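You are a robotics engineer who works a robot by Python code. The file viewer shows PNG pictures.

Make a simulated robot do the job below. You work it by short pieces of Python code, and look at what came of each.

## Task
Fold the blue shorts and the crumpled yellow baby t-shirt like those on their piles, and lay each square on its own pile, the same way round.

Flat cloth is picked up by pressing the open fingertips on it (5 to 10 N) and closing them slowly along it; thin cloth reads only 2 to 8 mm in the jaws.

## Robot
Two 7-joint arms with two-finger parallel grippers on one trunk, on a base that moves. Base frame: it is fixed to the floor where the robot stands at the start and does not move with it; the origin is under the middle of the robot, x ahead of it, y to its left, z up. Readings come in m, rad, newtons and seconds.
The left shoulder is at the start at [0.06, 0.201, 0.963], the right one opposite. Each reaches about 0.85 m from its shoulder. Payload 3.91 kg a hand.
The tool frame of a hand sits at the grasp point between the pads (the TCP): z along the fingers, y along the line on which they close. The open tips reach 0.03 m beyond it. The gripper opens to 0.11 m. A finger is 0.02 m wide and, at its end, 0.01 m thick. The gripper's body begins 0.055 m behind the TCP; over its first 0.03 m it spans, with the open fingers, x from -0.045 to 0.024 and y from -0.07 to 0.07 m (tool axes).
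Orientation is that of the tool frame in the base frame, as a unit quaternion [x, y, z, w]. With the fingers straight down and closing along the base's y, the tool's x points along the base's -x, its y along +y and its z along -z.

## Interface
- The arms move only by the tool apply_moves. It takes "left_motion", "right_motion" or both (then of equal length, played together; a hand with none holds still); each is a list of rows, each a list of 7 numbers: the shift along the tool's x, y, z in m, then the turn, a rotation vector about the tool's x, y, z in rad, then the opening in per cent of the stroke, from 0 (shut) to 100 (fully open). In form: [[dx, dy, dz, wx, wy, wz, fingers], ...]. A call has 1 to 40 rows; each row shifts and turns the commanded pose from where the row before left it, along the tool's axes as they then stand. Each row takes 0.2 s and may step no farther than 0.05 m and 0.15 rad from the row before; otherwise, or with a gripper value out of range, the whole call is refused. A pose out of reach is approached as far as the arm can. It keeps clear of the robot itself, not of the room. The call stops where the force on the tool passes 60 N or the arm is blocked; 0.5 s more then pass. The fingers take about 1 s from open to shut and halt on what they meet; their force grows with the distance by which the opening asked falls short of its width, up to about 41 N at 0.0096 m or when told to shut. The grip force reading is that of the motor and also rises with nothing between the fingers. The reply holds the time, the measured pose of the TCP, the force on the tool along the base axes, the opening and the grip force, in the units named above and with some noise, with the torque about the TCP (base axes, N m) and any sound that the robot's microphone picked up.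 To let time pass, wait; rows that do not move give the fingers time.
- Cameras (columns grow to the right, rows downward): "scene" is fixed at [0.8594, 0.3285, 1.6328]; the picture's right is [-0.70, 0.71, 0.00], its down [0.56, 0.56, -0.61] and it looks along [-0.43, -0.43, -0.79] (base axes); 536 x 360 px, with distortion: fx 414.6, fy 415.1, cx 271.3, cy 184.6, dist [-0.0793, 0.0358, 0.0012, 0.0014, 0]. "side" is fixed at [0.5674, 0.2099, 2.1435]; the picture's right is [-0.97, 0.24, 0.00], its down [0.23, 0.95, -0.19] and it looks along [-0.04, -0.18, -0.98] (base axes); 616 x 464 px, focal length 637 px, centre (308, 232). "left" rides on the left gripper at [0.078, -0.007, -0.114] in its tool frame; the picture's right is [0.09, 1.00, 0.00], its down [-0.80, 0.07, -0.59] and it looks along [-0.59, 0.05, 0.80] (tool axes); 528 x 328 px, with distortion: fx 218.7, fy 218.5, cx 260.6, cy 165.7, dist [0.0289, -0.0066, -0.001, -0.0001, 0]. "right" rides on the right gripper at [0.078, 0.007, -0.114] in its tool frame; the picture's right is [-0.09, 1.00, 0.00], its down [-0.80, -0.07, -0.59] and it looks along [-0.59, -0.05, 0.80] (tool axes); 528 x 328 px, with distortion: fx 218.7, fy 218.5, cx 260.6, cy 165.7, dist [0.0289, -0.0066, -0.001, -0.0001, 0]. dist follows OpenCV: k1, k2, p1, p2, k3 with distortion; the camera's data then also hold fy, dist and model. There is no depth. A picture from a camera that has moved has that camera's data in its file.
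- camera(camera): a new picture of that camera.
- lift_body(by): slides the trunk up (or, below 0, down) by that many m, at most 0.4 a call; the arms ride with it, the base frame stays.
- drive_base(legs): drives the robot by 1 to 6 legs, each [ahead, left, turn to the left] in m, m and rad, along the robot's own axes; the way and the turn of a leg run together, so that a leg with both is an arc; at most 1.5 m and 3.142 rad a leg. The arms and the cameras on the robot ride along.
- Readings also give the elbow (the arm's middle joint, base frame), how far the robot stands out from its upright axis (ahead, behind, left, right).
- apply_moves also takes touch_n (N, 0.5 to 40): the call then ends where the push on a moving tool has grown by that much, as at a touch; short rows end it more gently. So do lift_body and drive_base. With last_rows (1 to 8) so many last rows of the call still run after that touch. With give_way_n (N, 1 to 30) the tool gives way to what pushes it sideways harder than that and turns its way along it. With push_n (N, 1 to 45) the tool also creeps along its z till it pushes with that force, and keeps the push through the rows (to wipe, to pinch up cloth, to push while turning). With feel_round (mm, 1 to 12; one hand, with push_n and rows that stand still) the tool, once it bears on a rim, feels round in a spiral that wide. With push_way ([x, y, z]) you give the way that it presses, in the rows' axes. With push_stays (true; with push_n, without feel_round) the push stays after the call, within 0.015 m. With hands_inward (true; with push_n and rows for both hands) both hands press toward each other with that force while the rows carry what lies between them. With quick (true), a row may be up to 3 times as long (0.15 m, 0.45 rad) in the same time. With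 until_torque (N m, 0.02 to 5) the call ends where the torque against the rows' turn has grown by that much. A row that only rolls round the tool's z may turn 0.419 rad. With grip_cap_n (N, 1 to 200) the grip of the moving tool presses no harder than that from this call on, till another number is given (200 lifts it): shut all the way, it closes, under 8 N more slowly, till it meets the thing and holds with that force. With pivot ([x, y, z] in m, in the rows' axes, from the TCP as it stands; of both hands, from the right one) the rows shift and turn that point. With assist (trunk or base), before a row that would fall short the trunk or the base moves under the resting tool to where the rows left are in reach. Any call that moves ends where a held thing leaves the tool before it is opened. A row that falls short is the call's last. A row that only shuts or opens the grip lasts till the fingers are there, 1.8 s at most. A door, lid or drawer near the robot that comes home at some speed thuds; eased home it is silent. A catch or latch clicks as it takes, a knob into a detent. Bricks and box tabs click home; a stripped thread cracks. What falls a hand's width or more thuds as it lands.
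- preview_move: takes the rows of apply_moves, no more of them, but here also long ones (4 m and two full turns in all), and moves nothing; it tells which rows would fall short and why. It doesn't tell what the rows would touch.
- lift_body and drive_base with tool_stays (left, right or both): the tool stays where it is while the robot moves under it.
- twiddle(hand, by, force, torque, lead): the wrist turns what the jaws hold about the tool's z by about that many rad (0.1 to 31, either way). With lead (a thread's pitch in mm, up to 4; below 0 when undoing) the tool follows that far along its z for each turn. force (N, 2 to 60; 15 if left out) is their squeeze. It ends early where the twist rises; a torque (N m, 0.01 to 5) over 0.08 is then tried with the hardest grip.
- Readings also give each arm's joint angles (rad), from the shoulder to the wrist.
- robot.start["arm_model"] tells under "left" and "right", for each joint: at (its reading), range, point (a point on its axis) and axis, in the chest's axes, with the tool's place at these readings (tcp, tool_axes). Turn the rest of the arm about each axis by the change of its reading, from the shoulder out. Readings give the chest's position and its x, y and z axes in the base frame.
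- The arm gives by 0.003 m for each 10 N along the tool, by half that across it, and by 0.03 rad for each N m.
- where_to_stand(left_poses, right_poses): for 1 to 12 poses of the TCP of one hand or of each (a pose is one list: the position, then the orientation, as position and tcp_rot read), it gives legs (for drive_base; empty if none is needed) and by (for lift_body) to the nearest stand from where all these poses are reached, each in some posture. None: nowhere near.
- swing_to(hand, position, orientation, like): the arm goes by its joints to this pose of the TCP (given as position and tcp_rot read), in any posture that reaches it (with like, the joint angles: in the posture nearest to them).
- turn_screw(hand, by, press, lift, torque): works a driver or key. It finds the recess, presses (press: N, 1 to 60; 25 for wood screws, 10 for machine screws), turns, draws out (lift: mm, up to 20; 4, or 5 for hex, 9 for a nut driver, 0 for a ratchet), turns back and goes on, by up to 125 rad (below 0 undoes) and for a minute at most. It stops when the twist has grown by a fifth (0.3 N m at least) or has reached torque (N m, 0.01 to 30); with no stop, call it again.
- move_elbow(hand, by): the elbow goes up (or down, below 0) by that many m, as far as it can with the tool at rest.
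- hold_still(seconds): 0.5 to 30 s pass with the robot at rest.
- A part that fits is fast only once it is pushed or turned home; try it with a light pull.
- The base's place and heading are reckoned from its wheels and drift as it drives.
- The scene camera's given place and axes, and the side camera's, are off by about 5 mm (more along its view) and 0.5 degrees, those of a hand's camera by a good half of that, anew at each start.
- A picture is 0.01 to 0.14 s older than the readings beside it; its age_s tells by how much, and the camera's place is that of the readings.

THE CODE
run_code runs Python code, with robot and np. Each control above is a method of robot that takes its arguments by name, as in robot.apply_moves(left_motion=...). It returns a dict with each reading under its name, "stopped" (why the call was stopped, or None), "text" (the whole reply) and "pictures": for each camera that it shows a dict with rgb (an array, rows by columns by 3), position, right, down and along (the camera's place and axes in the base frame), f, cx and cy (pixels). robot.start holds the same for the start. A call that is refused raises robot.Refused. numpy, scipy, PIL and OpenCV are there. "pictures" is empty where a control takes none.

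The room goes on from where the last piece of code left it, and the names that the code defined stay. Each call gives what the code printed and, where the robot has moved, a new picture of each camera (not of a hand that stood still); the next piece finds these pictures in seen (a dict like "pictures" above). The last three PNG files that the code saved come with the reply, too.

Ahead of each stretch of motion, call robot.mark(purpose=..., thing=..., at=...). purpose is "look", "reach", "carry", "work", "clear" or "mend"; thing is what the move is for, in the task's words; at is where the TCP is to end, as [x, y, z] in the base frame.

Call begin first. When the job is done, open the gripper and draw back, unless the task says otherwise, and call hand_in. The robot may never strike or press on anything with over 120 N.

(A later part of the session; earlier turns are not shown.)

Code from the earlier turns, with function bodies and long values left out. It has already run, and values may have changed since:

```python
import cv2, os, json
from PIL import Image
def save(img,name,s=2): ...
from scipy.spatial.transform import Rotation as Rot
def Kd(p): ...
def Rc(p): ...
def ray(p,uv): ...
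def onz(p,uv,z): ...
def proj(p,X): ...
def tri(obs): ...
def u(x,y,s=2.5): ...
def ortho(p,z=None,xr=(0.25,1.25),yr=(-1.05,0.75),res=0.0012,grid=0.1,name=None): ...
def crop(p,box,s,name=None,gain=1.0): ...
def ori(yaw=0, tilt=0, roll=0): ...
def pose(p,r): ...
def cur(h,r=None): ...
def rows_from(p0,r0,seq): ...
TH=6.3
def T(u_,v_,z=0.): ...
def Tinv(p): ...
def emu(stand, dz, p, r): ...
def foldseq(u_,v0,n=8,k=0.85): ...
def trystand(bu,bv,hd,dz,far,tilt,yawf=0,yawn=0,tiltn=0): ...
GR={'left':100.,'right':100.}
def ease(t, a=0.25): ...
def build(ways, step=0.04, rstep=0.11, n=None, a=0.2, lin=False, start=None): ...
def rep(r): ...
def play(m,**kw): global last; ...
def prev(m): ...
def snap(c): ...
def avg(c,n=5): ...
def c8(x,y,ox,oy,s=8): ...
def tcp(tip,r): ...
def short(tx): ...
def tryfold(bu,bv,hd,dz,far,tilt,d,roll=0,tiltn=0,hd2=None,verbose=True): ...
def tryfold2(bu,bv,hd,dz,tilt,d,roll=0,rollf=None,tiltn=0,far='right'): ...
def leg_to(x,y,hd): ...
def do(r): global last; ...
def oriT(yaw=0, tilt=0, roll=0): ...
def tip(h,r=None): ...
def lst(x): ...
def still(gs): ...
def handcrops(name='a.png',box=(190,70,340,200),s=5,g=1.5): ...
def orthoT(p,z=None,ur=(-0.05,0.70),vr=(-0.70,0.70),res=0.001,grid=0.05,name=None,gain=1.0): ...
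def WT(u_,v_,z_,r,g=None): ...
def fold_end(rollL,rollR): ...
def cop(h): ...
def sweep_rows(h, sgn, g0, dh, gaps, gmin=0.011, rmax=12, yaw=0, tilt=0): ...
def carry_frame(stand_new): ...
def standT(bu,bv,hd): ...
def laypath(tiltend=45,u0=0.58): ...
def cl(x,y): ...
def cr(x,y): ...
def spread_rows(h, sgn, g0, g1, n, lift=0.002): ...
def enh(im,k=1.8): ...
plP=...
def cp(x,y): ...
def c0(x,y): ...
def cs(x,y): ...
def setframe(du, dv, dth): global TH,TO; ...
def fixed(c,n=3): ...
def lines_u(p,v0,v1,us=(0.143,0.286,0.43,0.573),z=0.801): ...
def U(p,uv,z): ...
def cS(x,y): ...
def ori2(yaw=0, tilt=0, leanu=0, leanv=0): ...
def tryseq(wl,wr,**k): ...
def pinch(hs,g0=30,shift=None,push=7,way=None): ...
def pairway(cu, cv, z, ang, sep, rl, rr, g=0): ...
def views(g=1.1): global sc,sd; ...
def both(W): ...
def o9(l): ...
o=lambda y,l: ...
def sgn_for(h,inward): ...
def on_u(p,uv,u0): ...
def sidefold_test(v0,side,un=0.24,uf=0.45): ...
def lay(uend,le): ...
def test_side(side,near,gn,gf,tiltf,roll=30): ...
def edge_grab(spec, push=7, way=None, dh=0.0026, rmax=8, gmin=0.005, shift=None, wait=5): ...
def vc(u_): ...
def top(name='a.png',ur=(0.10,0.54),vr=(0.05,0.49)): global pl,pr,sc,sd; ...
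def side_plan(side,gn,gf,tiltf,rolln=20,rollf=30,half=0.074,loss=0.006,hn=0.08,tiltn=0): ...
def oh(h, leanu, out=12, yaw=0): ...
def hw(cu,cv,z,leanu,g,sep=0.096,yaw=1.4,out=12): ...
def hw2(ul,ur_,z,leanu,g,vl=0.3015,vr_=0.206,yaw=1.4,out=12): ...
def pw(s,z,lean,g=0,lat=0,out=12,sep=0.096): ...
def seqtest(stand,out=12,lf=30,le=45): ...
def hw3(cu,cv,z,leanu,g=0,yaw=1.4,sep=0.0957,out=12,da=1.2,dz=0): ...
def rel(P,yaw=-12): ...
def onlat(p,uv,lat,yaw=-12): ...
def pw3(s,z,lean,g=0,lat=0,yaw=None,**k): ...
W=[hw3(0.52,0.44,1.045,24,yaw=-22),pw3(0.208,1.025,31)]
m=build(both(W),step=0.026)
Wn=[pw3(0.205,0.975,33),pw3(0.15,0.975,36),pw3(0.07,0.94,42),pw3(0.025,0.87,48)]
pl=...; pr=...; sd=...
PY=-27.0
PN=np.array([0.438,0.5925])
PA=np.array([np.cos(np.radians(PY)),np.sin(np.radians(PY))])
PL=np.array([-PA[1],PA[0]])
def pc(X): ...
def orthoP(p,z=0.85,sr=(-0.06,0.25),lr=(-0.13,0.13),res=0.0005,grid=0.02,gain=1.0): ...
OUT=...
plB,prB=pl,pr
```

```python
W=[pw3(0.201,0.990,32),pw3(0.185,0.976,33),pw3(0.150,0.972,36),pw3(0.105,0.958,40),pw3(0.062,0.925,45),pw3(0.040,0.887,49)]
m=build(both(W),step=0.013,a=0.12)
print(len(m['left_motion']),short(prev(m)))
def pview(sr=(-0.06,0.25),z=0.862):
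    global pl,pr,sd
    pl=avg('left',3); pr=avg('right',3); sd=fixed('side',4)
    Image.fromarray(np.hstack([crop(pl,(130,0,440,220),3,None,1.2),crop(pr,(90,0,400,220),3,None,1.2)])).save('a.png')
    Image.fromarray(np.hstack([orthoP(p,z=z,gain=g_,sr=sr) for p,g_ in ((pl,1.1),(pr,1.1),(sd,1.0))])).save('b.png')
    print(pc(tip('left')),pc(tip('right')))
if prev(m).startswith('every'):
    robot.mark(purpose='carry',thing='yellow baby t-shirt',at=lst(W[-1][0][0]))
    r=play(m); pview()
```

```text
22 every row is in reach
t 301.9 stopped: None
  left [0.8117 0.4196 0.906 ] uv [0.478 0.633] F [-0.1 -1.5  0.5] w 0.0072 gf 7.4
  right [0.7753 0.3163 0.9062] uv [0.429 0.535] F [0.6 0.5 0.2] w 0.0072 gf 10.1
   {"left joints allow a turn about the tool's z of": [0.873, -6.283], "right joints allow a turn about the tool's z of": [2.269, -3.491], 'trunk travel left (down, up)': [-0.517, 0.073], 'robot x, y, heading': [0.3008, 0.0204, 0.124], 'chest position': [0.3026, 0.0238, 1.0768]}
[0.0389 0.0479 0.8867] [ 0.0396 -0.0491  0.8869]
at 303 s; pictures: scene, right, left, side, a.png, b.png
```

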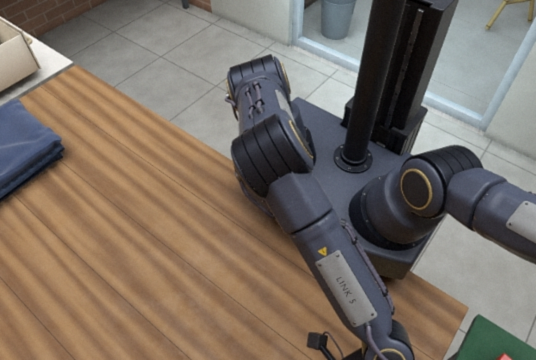

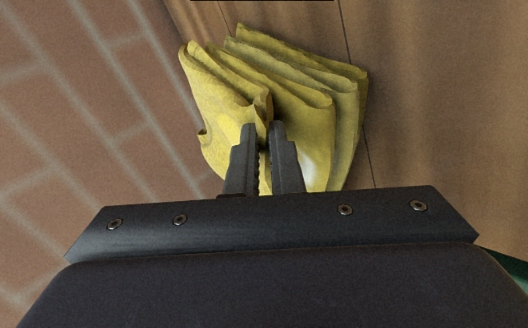

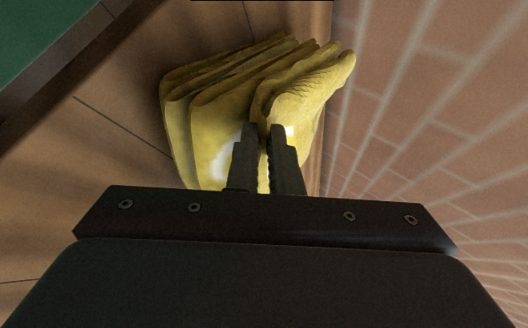

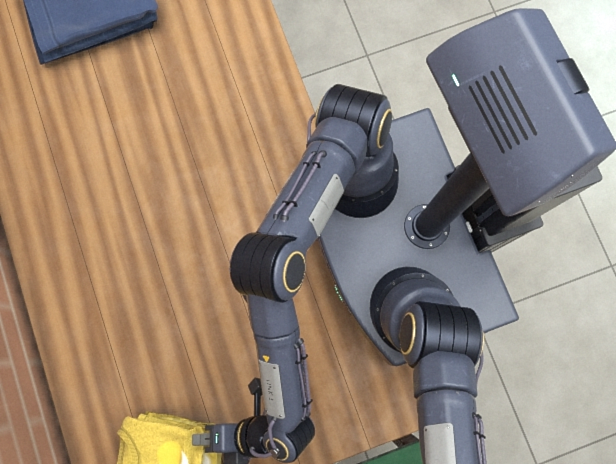

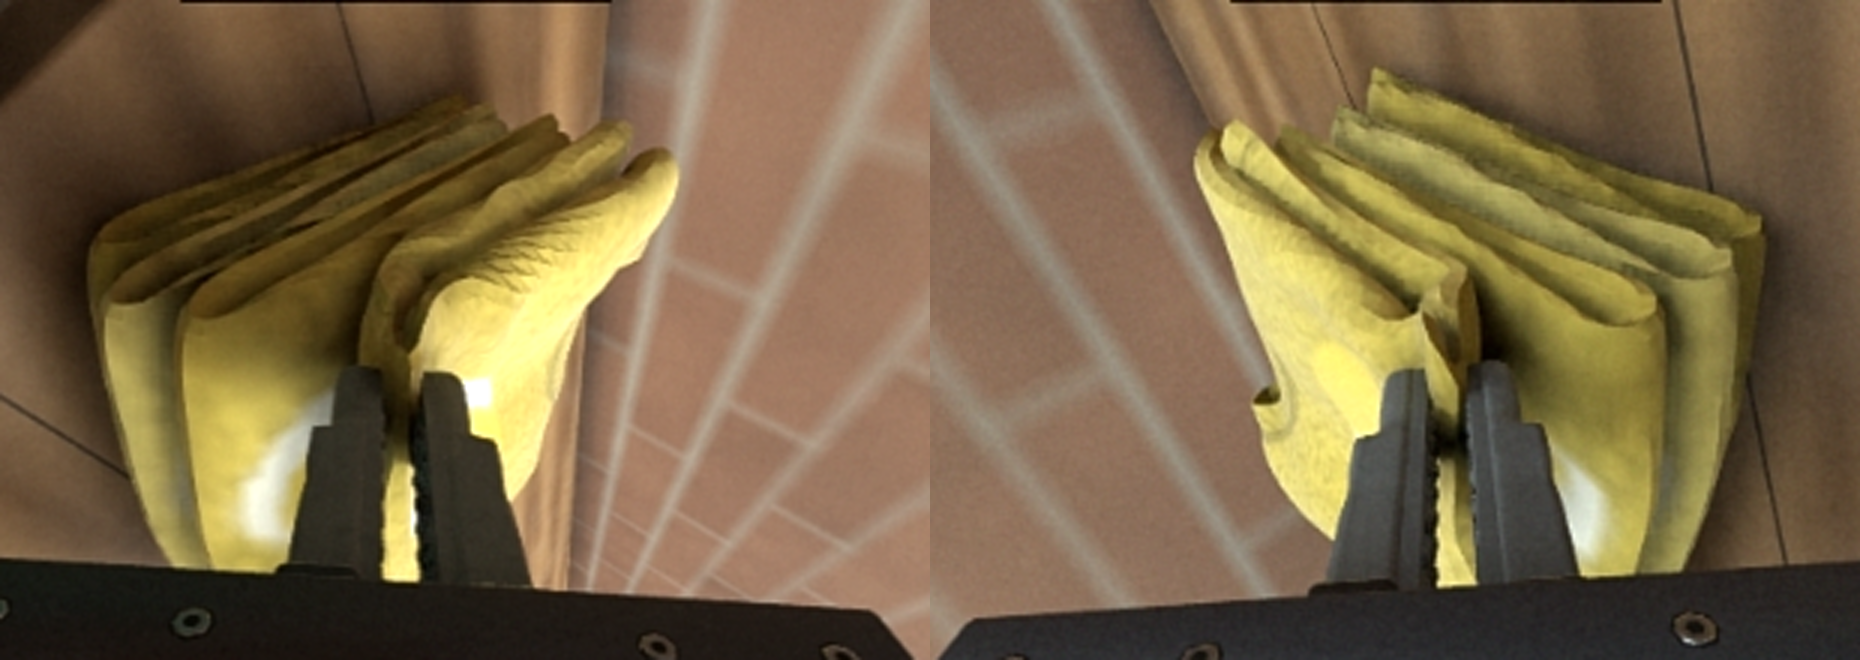

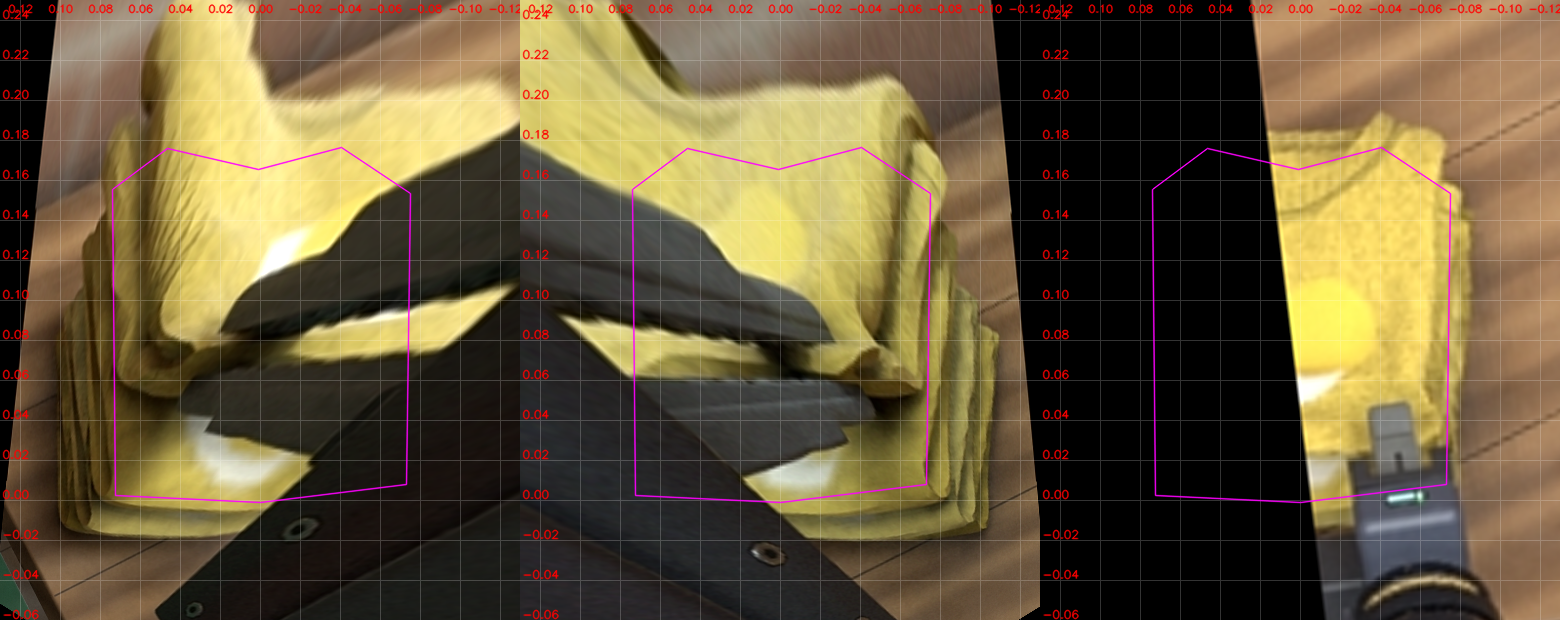

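```python
pl=avg('left',6); pr=avg('right',6)
Image.fromarray(np.hstack([crop(pl,(230,20,380,190),6,None,1.1),crop(pr,(160,10,310,180),6,None,1.2)])).save('a.png')
print(pc(pl['position']),pc(pr['position']))
def onlatP(p,uv,lat):
    n=T(*PL)-T(0,0); c=T(*PN); v=ray(p,np.array(uv,float)); o=np.array(p['position'])
    return pc(o+v*((c-o)@n+lat)/(v@n))
for nm,p,uv,lat in [('L shoulder top',pl,(354,52),0.068),('L hem',pl,(337,41),0.074),('L pile top sh',pl,(314,39),0.074),('R shoulder',pr,(181,48),-0.07),('R hem',pr,(191,41),-0.072),('R pile sh',pr,(208,42),-0.075),('hook',pr,(198,133),0.045)]:
    print(nm,onlatP(p,uv,lat))
```

```text
[-0.0585  0.155   0.9627] [-0.0584 -0.1546  0.9636]
L shoulder top [0.1883 0.068  0.8795]
L hem [0.1825 0.074  0.8603]
L pile top sh [0.1665 0.074  0.8423]
R shoulder [ 0.1899 -0.07    0.8635]
R hem [ 0.1928 -0.072   0.8487]
R pile sh [ 0.1653 -0.075   0.8434]
hook [0.2011 0.045  0.8763]
at 307 s; pictures: a.png
```

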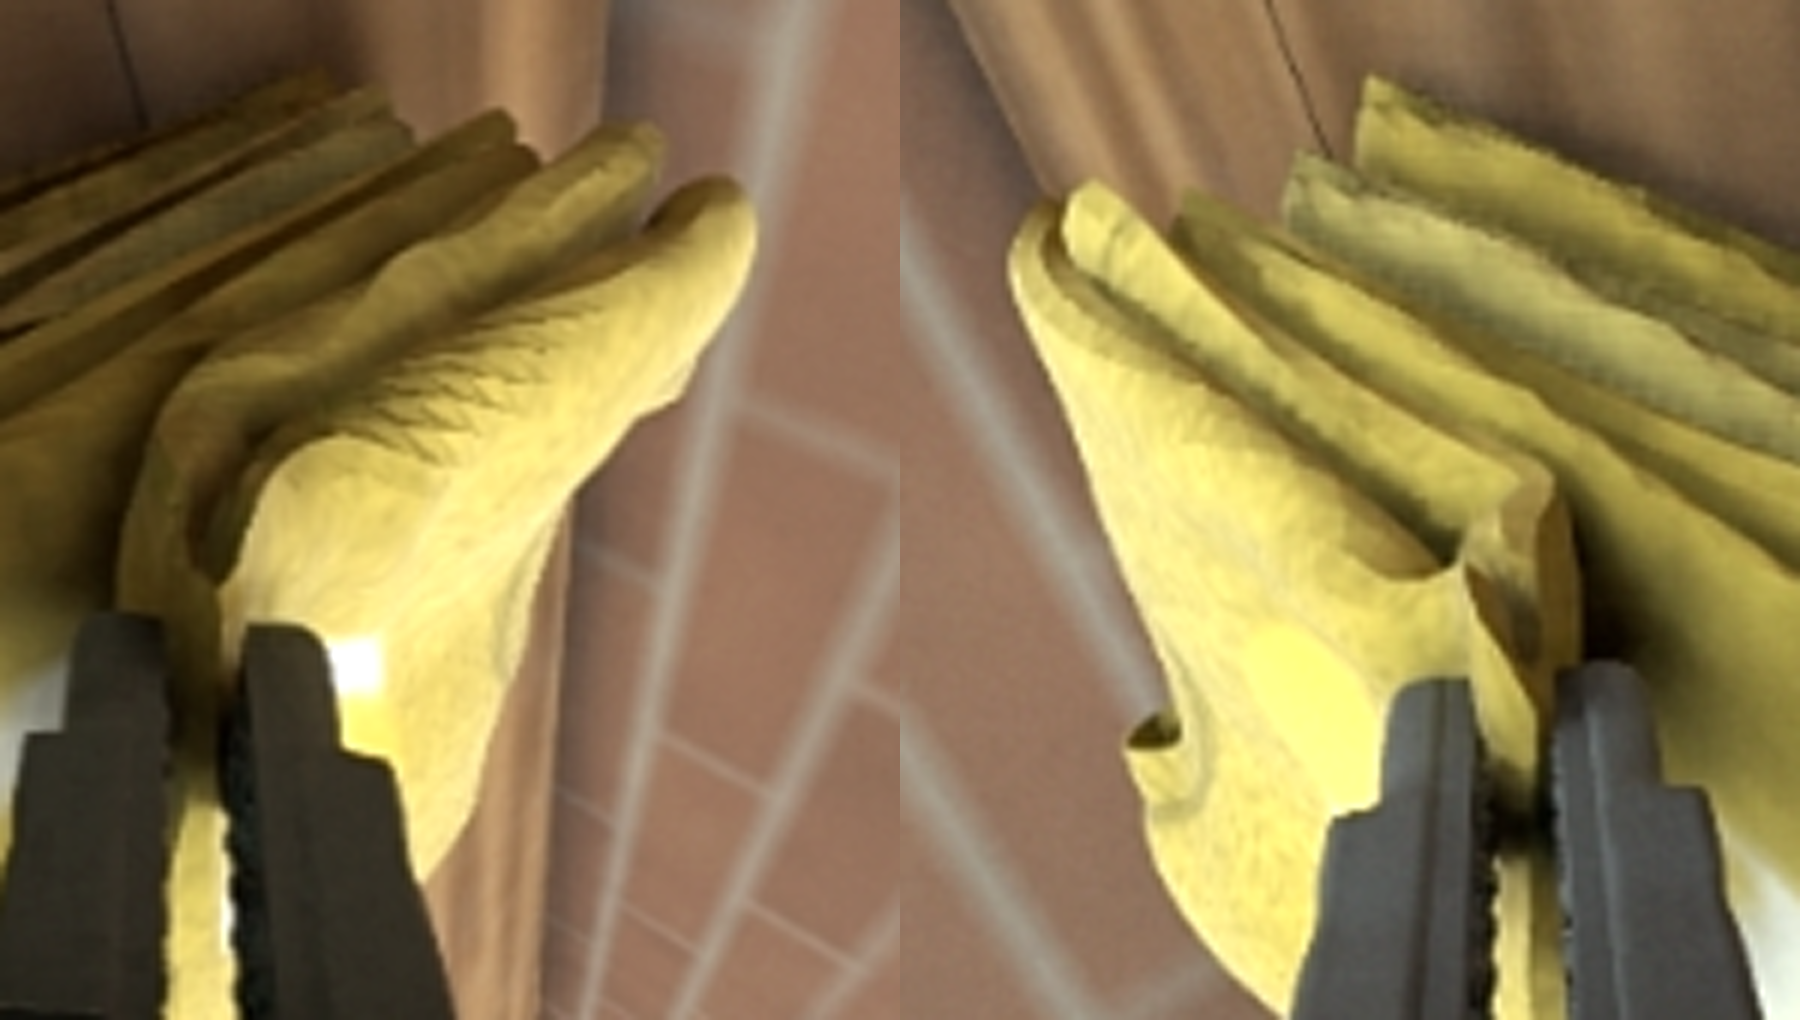

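```python
W=[pw3(0.027,0.878,51,lat=0.0005),pw3(0.021,0.870,52,lat=0.0005)]
m=build(both(W),step=0.006,a=0.15)
print(len(m['left_motion']),short(prev(m)))
robot.mark(purpose='carry',thing='yellow baby t-shirt',at=lst(W[-1][0][0]))
r=play(m); pview()
```

```text
6 every row is in reach
t 308.2 stopped: None
  left [0.7935 0.4266 0.8884] uv [0.46  0.643] F [ 0.6 -0.9  2.1] w 0.0072 gf 9.1
  right [0.758  0.325  0.8894] uv [0.412 0.546] F [-0.1 -0.3  5.3] w 0.0068 gf 10.0
   {"left joints allow a turn about the tool's z of": [0.873, -6.283], "right joints allow a turn about the tool's z of": [2.269, -3.665], 'trunk travel left (down, up)': [-0.517, 0.073], 'robot x, y, heading': [0.3008, 0.0204, 0.124], 'chest position': [0.302, 0.0237, 1.0771]}
[0.0205 0.0483 0.8704] [ 0.0216 -0.0468  0.8715]
at 309 s; pictures: scene, right, left, side, a.png, b.png
```

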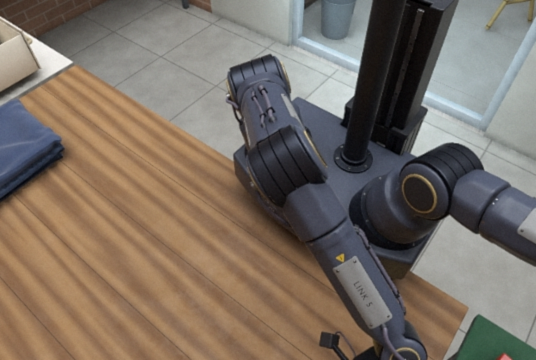

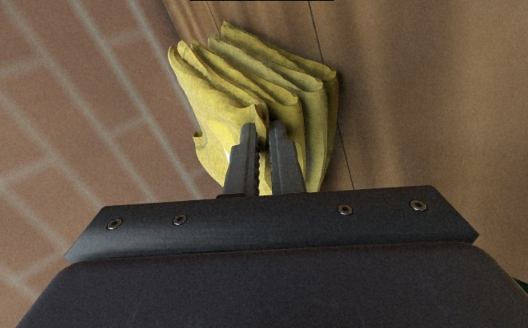

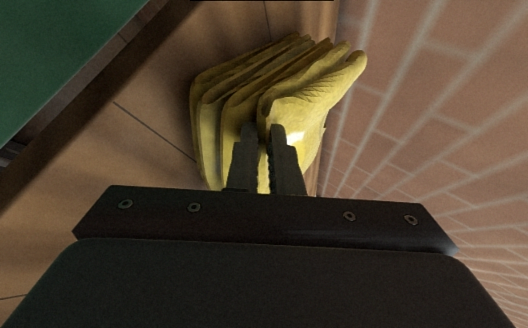

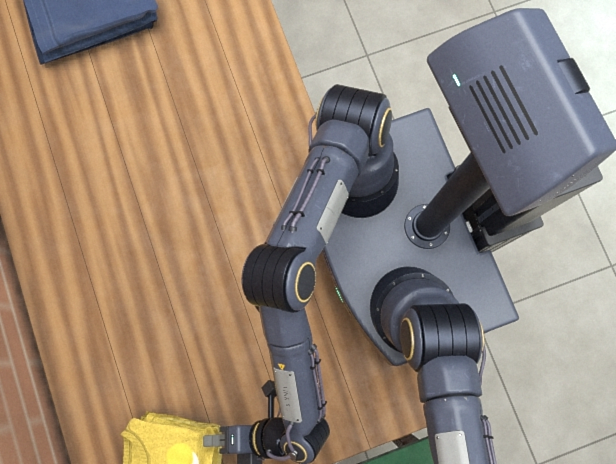

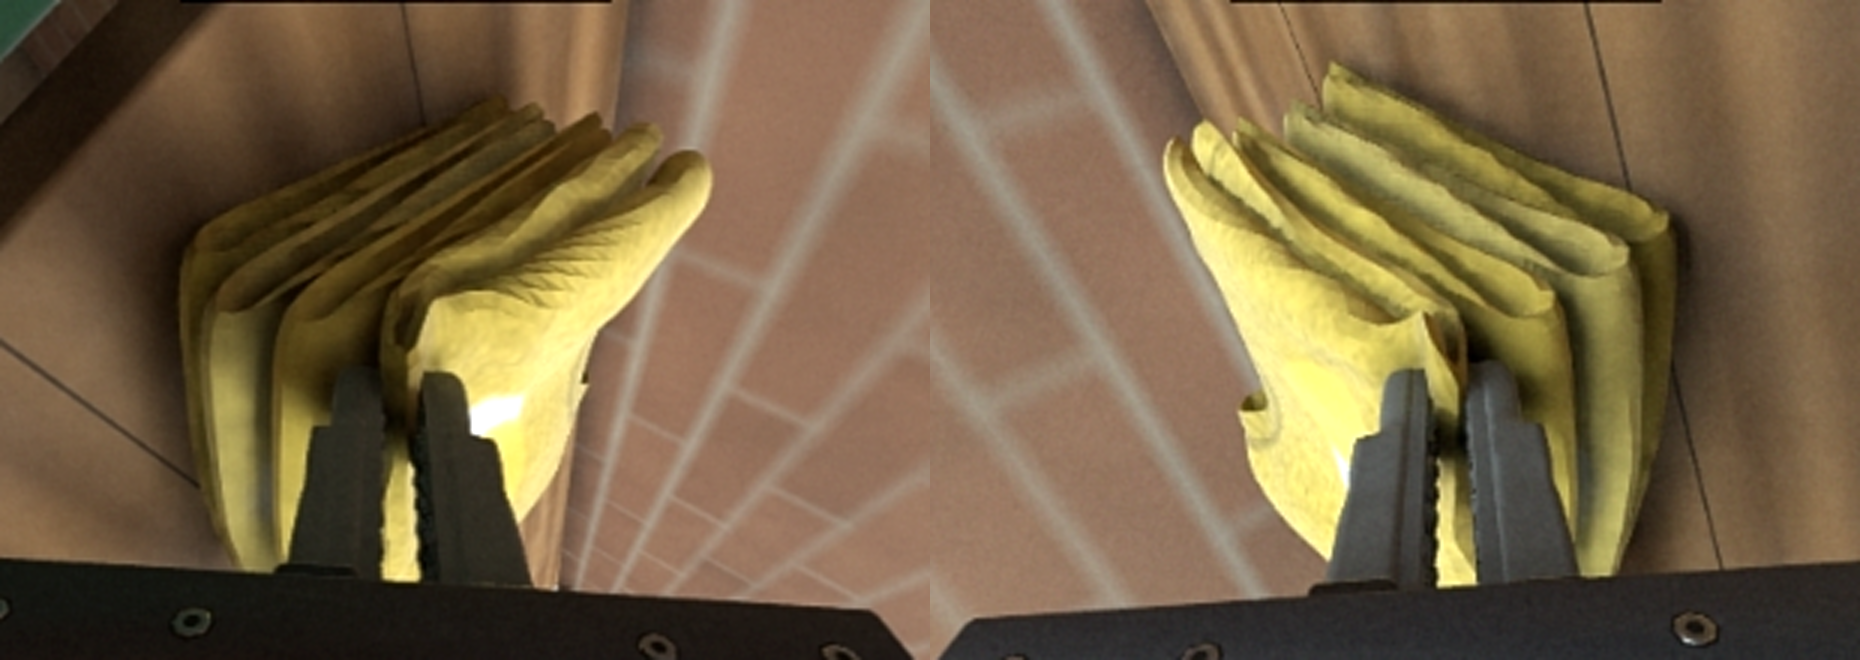

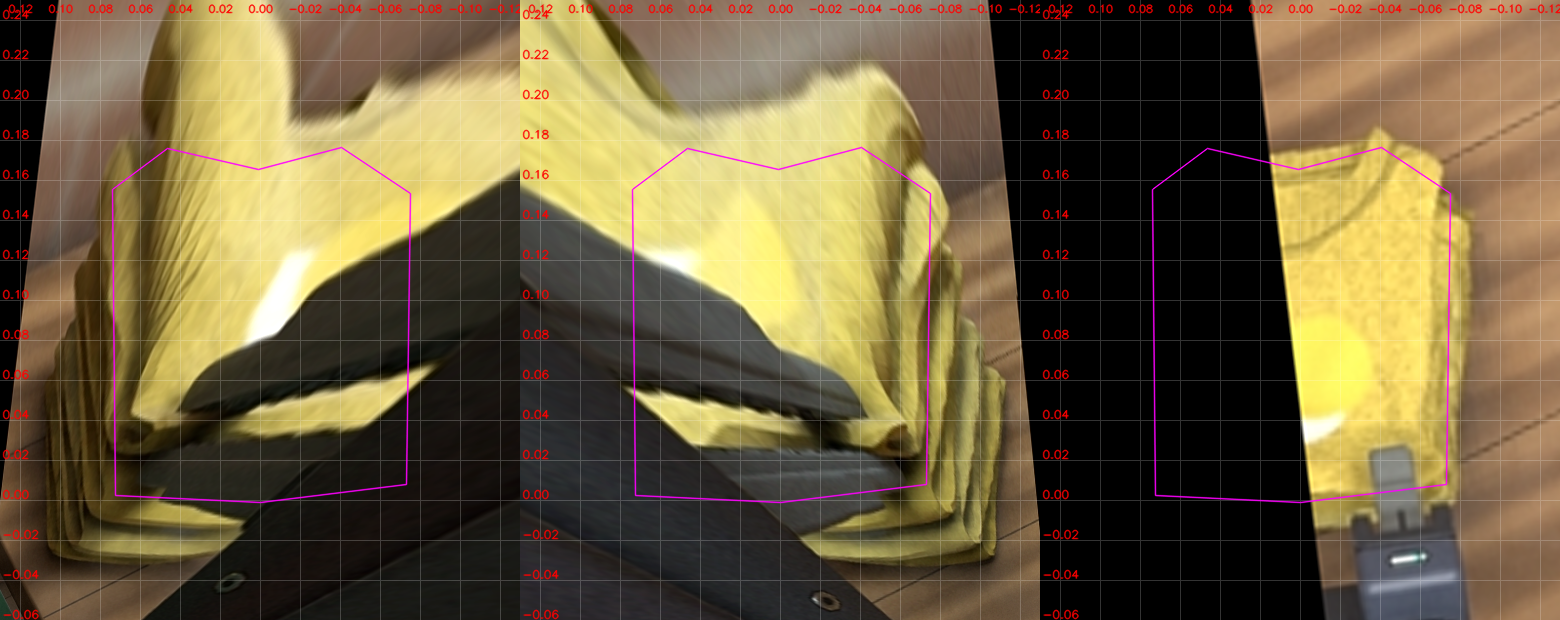

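```python
W=[pw3(0.0245,0.881,52,20,lat=0.0005)]
m1=build(both(W),n=2,a=0)
for k in m1: m1[k]+=still([20,20])
st={'left':W[-1][0][:2],'right':W[-1][1][:2]}
g_=dict(GR); GR['left']=GR['right']=20
W2=[pw3(0.000,0.881,52,20),pw3(-0.028,0.884,51,20),pw3(-0.04,0.925,42,20,sep=0.11),pw3(-0.01,0.99,24,20,sep=0.13)]
m2=build(both(W2),step=0.016,start=st)
GR.update(g_)
m={k:m1[k]+m2[k] for k in m1}
print(len(m['left_motion']),short(prev(m)))
if prev(m).startswith('every'):
    robot.mark(purpose='clear',thing='yellow baby t-shirt',at=lst(W2[-1][0][0]))
    r=play(m); pview(z=0.868)
```

```text
18 every row is in reach
t 316.9 stopped: None
  left [0.7808 0.4491 1.0165] uv [0.451 0.666] F [ 0.  -0.2 -0.1] w 0.0224 gf 0.0
  right [0.7341 0.3145 1.0157] uv [0.387 0.539] F [0.  0.2 0.2] w 0.022 gf 0.0
   {"left joints allow a turn about the tool's z of": [1.047, -5.76], "right joints allow a turn about the tool's z of": [2.793, -3.316], 'trunk travel left (down, up)': [-0.517, 0.073], 'robot x, y, heading': [0.3008, 0.0204, 0.124], 'chest position': [0.3027, 0.0236, 1.0767]}
[-0.0105  0.0653  0.9896] [-0.0089 -0.0647  0.9888]
at 317 s; pictures: scene, right, left, side, a.png, b.png
```

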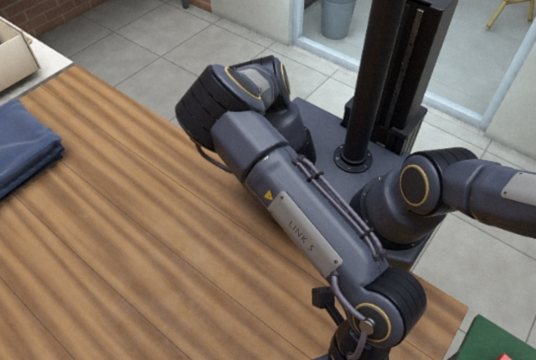

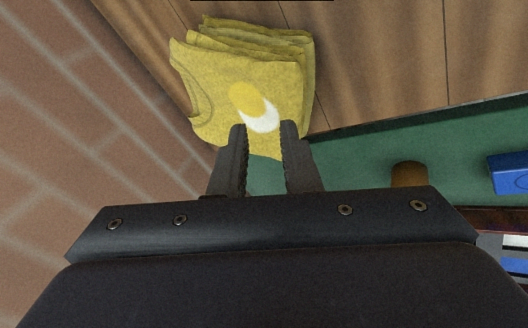

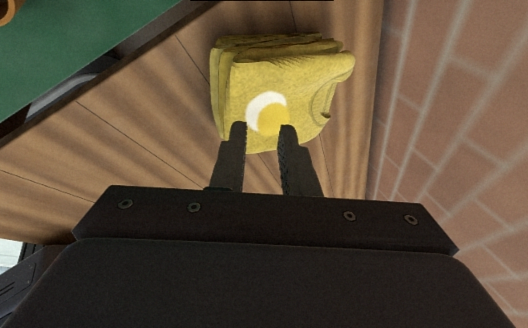

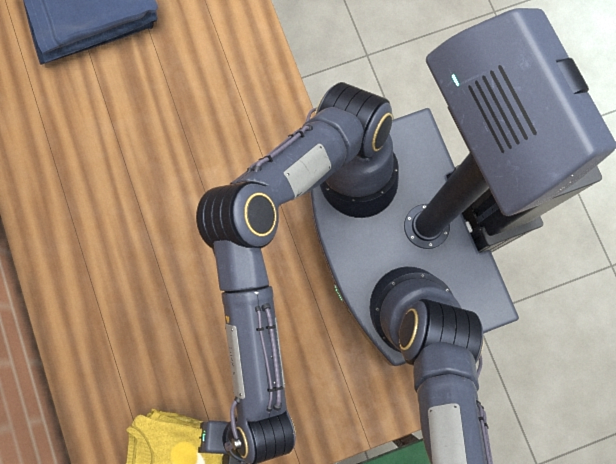

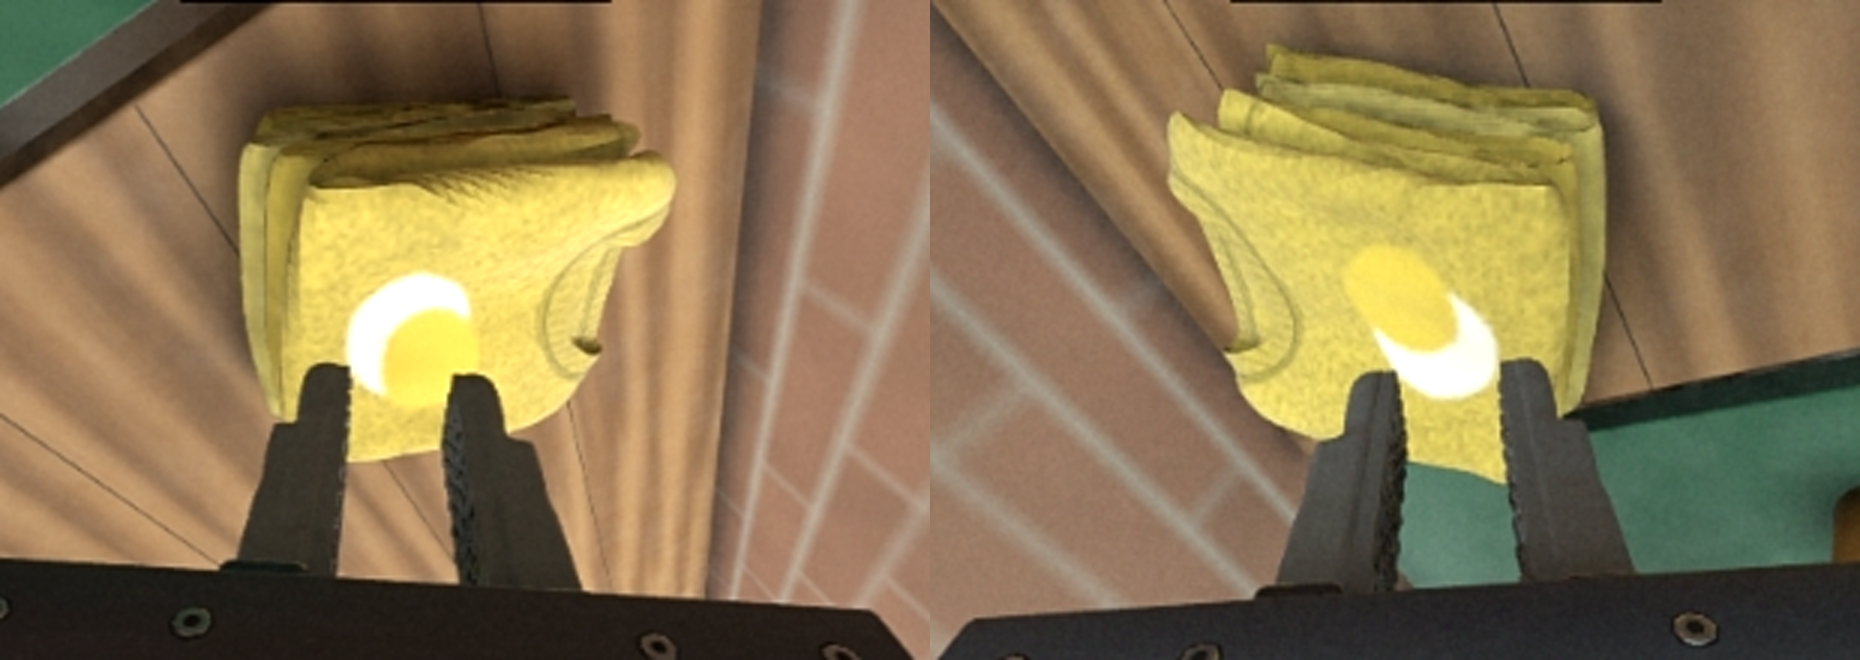

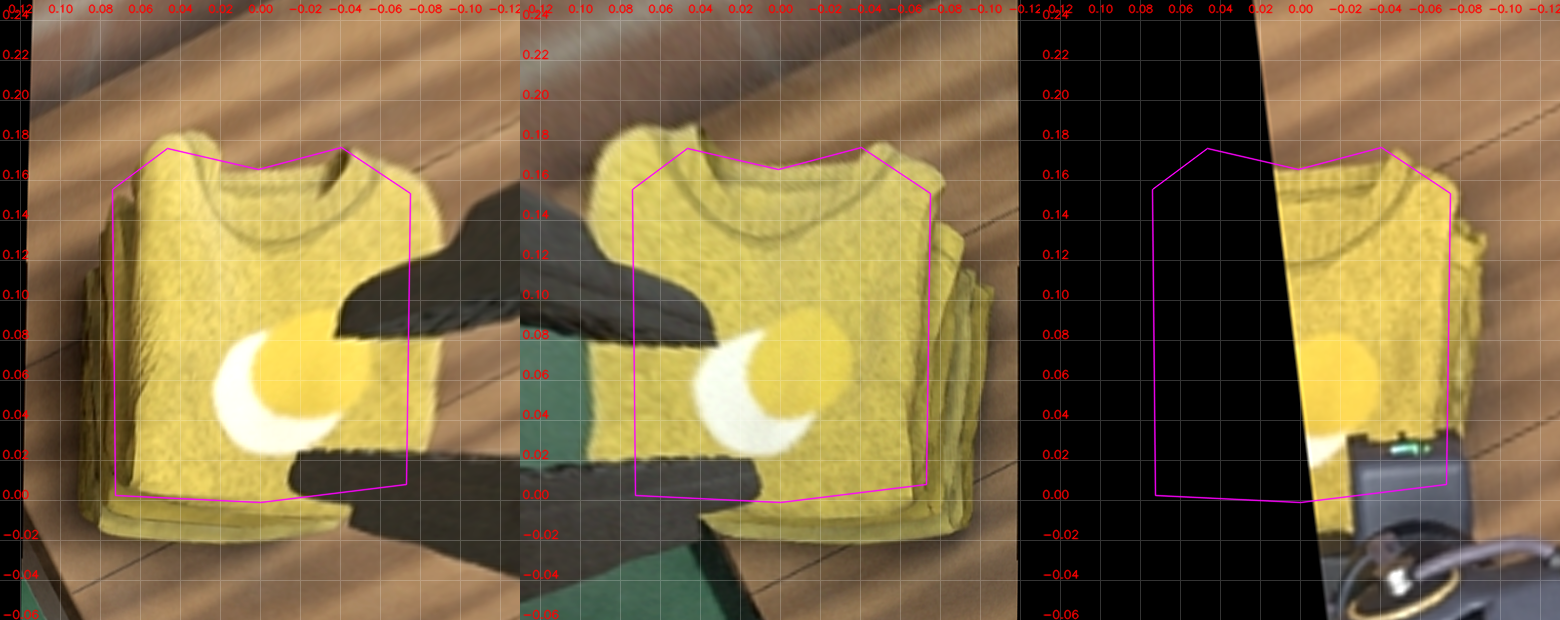

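```python
pl=avg('left',8); pr=avg('right',8)
Image.fromarray(np.hstack([crop(pl,(200,20,365,170),5.5,None,1.0),crop(pr,(160,5,325,155),5.5,None,1.1)])).save('a.png')
Image.fromarray(np.hstack([orthoP(p,z=0.882,gain=1.0,res=0.00035,sr=(-0.04,0.21),lr=(-0.12,0.12)) for p in (pl,pr)])).save('b.png')
```

```text
at 317 s; pictures: a.png, b.png
```

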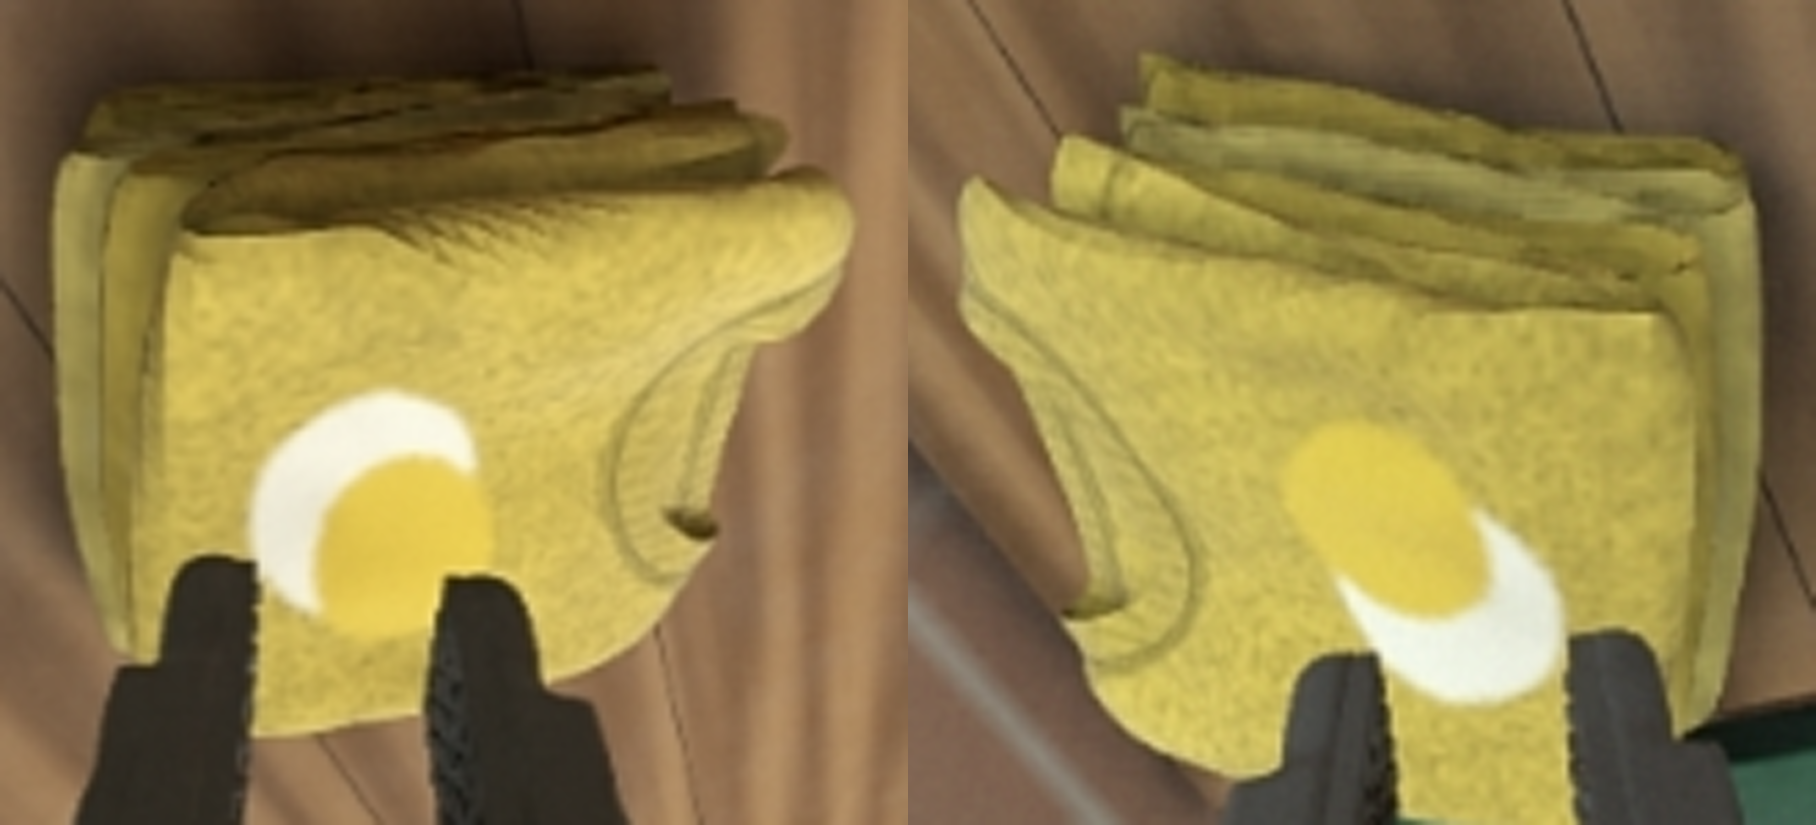

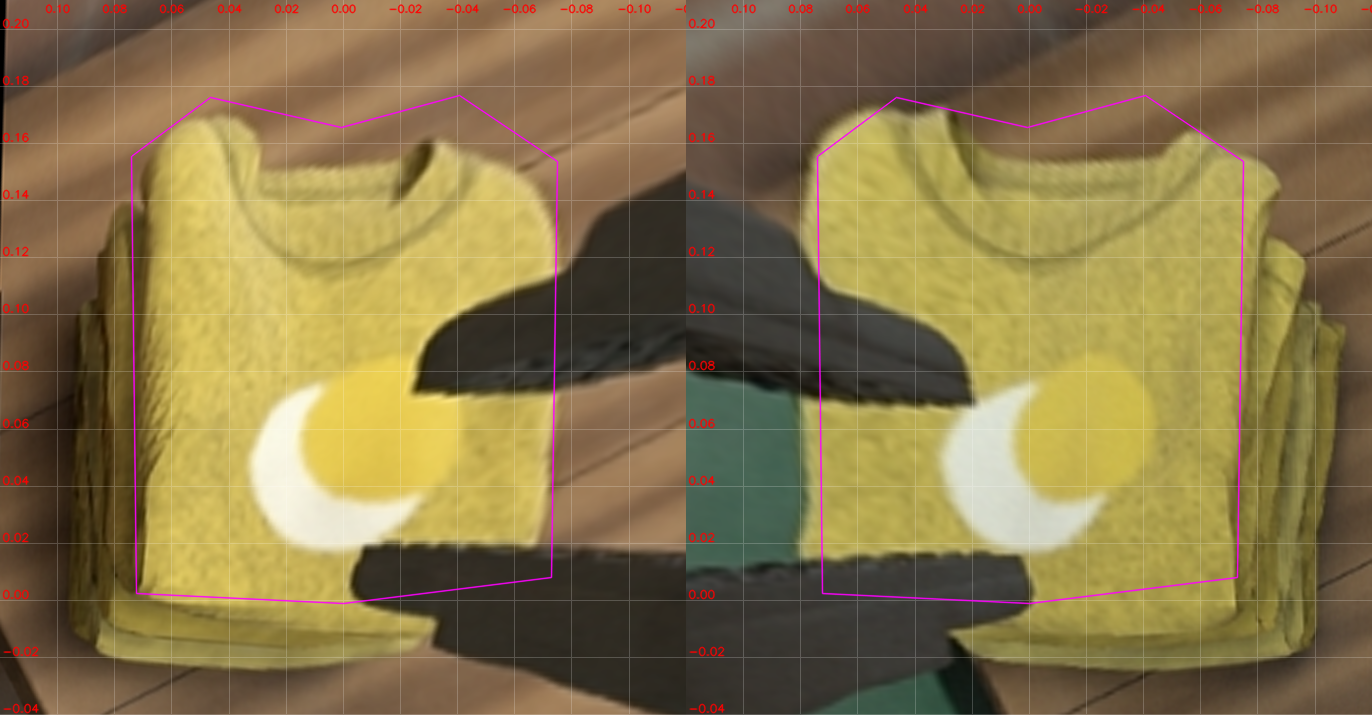

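```python
def hmap(a,b,zs,sr=(-0.01,0.19),lr=(-0.085,0.085),res=0.001,sig=7):
    global OUT
    O=OUT; del OUT
    sc_=[]
    for z in zs:
        A,B=[orthoP(p,z=z,sr=sr,lr=lr,res=res,grid=0).astype(np.float32) for p in (a,b)]
        A=np.log(A[...,:2].mean(2)+5); B=np.log(B[...,:2].mean(2)+5)
        A=cv2.GaussianBlur(A,(0,0),1.0)-cv2.GaussianBlur(A,(0,0),3); B=cv2.GaussianBlur(B,(0,0),1.0)-cv2.GaussianBlur(B,(0,0),3)
        A=np.clip(A,-0.02,0.02); B=np.clip(B,-0.02,0.02)
        G=lambda x:cv2.GaussianBlur(x,(0,0),sig)
        sc_.append(G(A*B)/np.sqrt(G(A*A)*G(B*B)+1e-12))
    OUT=O
    sc_=np.array(sc_); return np.array(zs)[sc_.argmax(0)],sc_.max(0)
np.set_printoptions(linewidth=200)
for nm,a,b,zs in [('mine',pl,pr,np.arange(0.855,0.905,0.0007)),('pile',plB,prB,np.arange(0.838,0.872,0.0007))]:
    H,C=hmap(a,b,zs); print(nm,'lat:',[round(0.085-j*0.001,3) for j in range(20,160,13)])
    for i in range(25,200,15):
        print('s=%.3f'%(0.19-i*0.001),' '.join(('%4d'%round((H[i,j]-0.801)*1000) if C[i,j]>0.45 else '   .') for j in range(20,160,13)))
```

```text
mine lat: [0.065, 0.052, 0.039, 0.026, 0.013, 0.0, -0.013, -0.026, -0.039, -0.052, -0.065]
s=0.165   88    .   69   95   96   97   70    .  103   58    .
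s=0.150   88    .    .    .    .    .   75    .    .  100  100
s=0.135   88    .    .    .    .    .   80   79   76    .  100
s=0.120   88    .    .    .   75    .   80   79   80    .    .
s=0.105    .    .    .    .   76   76   79   81    .    .    .
s=0.090    .    .    .    .   76   76   77    .    .    .    .
s=0.075    .    .    .    .   76   76   76   72    .    .    .
s=0.060    .    .    .   81   75   75    .   79   80    .    .
s=0.045   88    .   81   80   75   76   81   81   81   99   82
s=0.030   87    .    .   79   79   78   81   81   82    .   82
s=0.015    .    .    .    .    .    .   81    .    .    .    .
s=0.000    .    .    .    .    .    .   63   62    .    .    .
pile lat: [0.065, 0.052, 0.039, 0.026, 0.013, 0.0, -0.013, -0.026, -0.039, -0.052, -0.065]
s=0.165    .   50   51   50   48   45   43   49   49   49    .
s=0.150   51   51   51   50   49   45   45   51   50   50   51
s=0.135   52   51   51   51   50   46   51   52   52   52   52
s=0.120   52   51   51   52   52   50   52   52   52   52   52
s=0.105   52   52   52   52   54   52   53   53   52   53   52
s=0.090   53   54   52   53   53   52   53   53   52   53   53
s=0.075   55   55   54   52   51   50   52   52   53   54   54
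s=0.060    .   55   54   52   50   50    .   53   54    .    .
s=0.045    .    .    .   54   51   51   71   64    .    .    .
s=0.030    .    .    .    .    .    .   71   66    .    .    .
s=0.015    .    .    .    .    .    .    .    .    .    .    .
s=0.000    .    .    .    .    .    .    .    .    .    .    .
at 317 s; pictures: none, as the robot has not moved
```

```python
def pw4(s,z,lean,g,sep): return pw3(s,z,lean,g,sep=sep,yaw=PY,da=0)
W=[pw4(0.085,0.935,6,66,0.114),pw4(0.098,0.895,0,68,0.112),pw4(0.098,0.877,0,68,0.112)]
m=build(both(W),step=0.022)
print(len(m['left_motion']),short(prev(m)))
if prev(m).startswith('every'):
    robot.mark(purpose='work',thing='yellow baby t-shirt',at=lst(W[-1][0][0]))
    r=play(m)
    r=play({h+'_motion':still([68]*6) for h in('left','right')},push_n=5,push_way=[0.2,0,0.98])
    print(pc(tip('left')),pc(tip('right')))
    W=[pw4(0.098,0.915,0,68,0.112),pw4(0.06,0.975,12,85,0.14),pw4(0.02,1.02,20,100,0.19)]
    m=build(both(W),step=0.022)
    print(len(m['left_motion']),short(prev(m)))
    if prev(m).startswith('every'):
        robot.mark(purpose='clear',thing='yellow baby t-shirt',at=lst(W[-1][0][0]))
        r=play(m); pview(z=0.878)
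```

```text
11 every row is in reach
t 320.5 stopped: None
  left [0.8912 0.3993 0.9071] uv [0.554 0.603] F [ 0.1 -0.3  0.7] w 0.0745 gf 0.1
  right [0.8481 0.2823 0.9065] uv [0.496 0.492] F [0.3 0.  0.5] w 0.073 gf 0.1
   {"left joints allow a turn about the tool's z of": [1.047, -5.236], "right joints allow a turn about the tool's z of": [3.316, -2.793], 'trunk travel left (down, up)': [-0.517, 0.073], 'robot x, y, heading': [0.3008, 0.0204, 0.124], 'chest position': [0.3037, 0.0232, 1.0768]}
t 322.1 stopped: None
  left [0.8913 0.3988 0.9023] uv [0.554 0.603] F [ 0.7 -0.1  3. ] w 0.0745 gf 0.0
  right [0.8487 0.2819 0.9016] uv [0.497 0.492] F [0.5 0.4 3.8] w 0.0749 gf 0.0
   {"left joints allow a turn about the tool's z of": [1.047, -5.411], "right joints allow a turn about the tool's z of": [3.316, -2.793], 'trunk travel left (down, up)': [-0.517, 0.073], 'robot x, y, heading': [0.3008, 0.0204, 0.124], 'chest position': [0.3034, 0.023, 1.0769]}
[0.0988 0.0554 0.873 ] [ 0.0983 -0.0565  0.8723]
11 every row is in reach
t 324.6 stopped: None
  left [0.8199 0.4661 1.0466] uv [0.492 0.678] F [-0.3 -0.5  0.4] w 0.1087 gf 0.1
  right [0.7526 0.2748 1.0457] uv [0.401 0.497] F [ 0.4  0.1 -0.1] w 0.1087 gf 0.0
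   {"left joints allow a turn about the tool's z of": [0.873, -5.585], "right joints allow a turn about the tool's z of": [3.84, -3.142], 'trunk travel left (down, up)': [-0.517, 0.073], 'robot x, y, heading': [0.3009, 0.0204, 0.124], 'chest position': [0.3028, 0.0234, 1.0766]}
[0.019  0.0947 1.0191] [ 0.0203 -0.0955  1.0182]
at 325 s; pictures: scene, right, left, side, a.png, b.png
```

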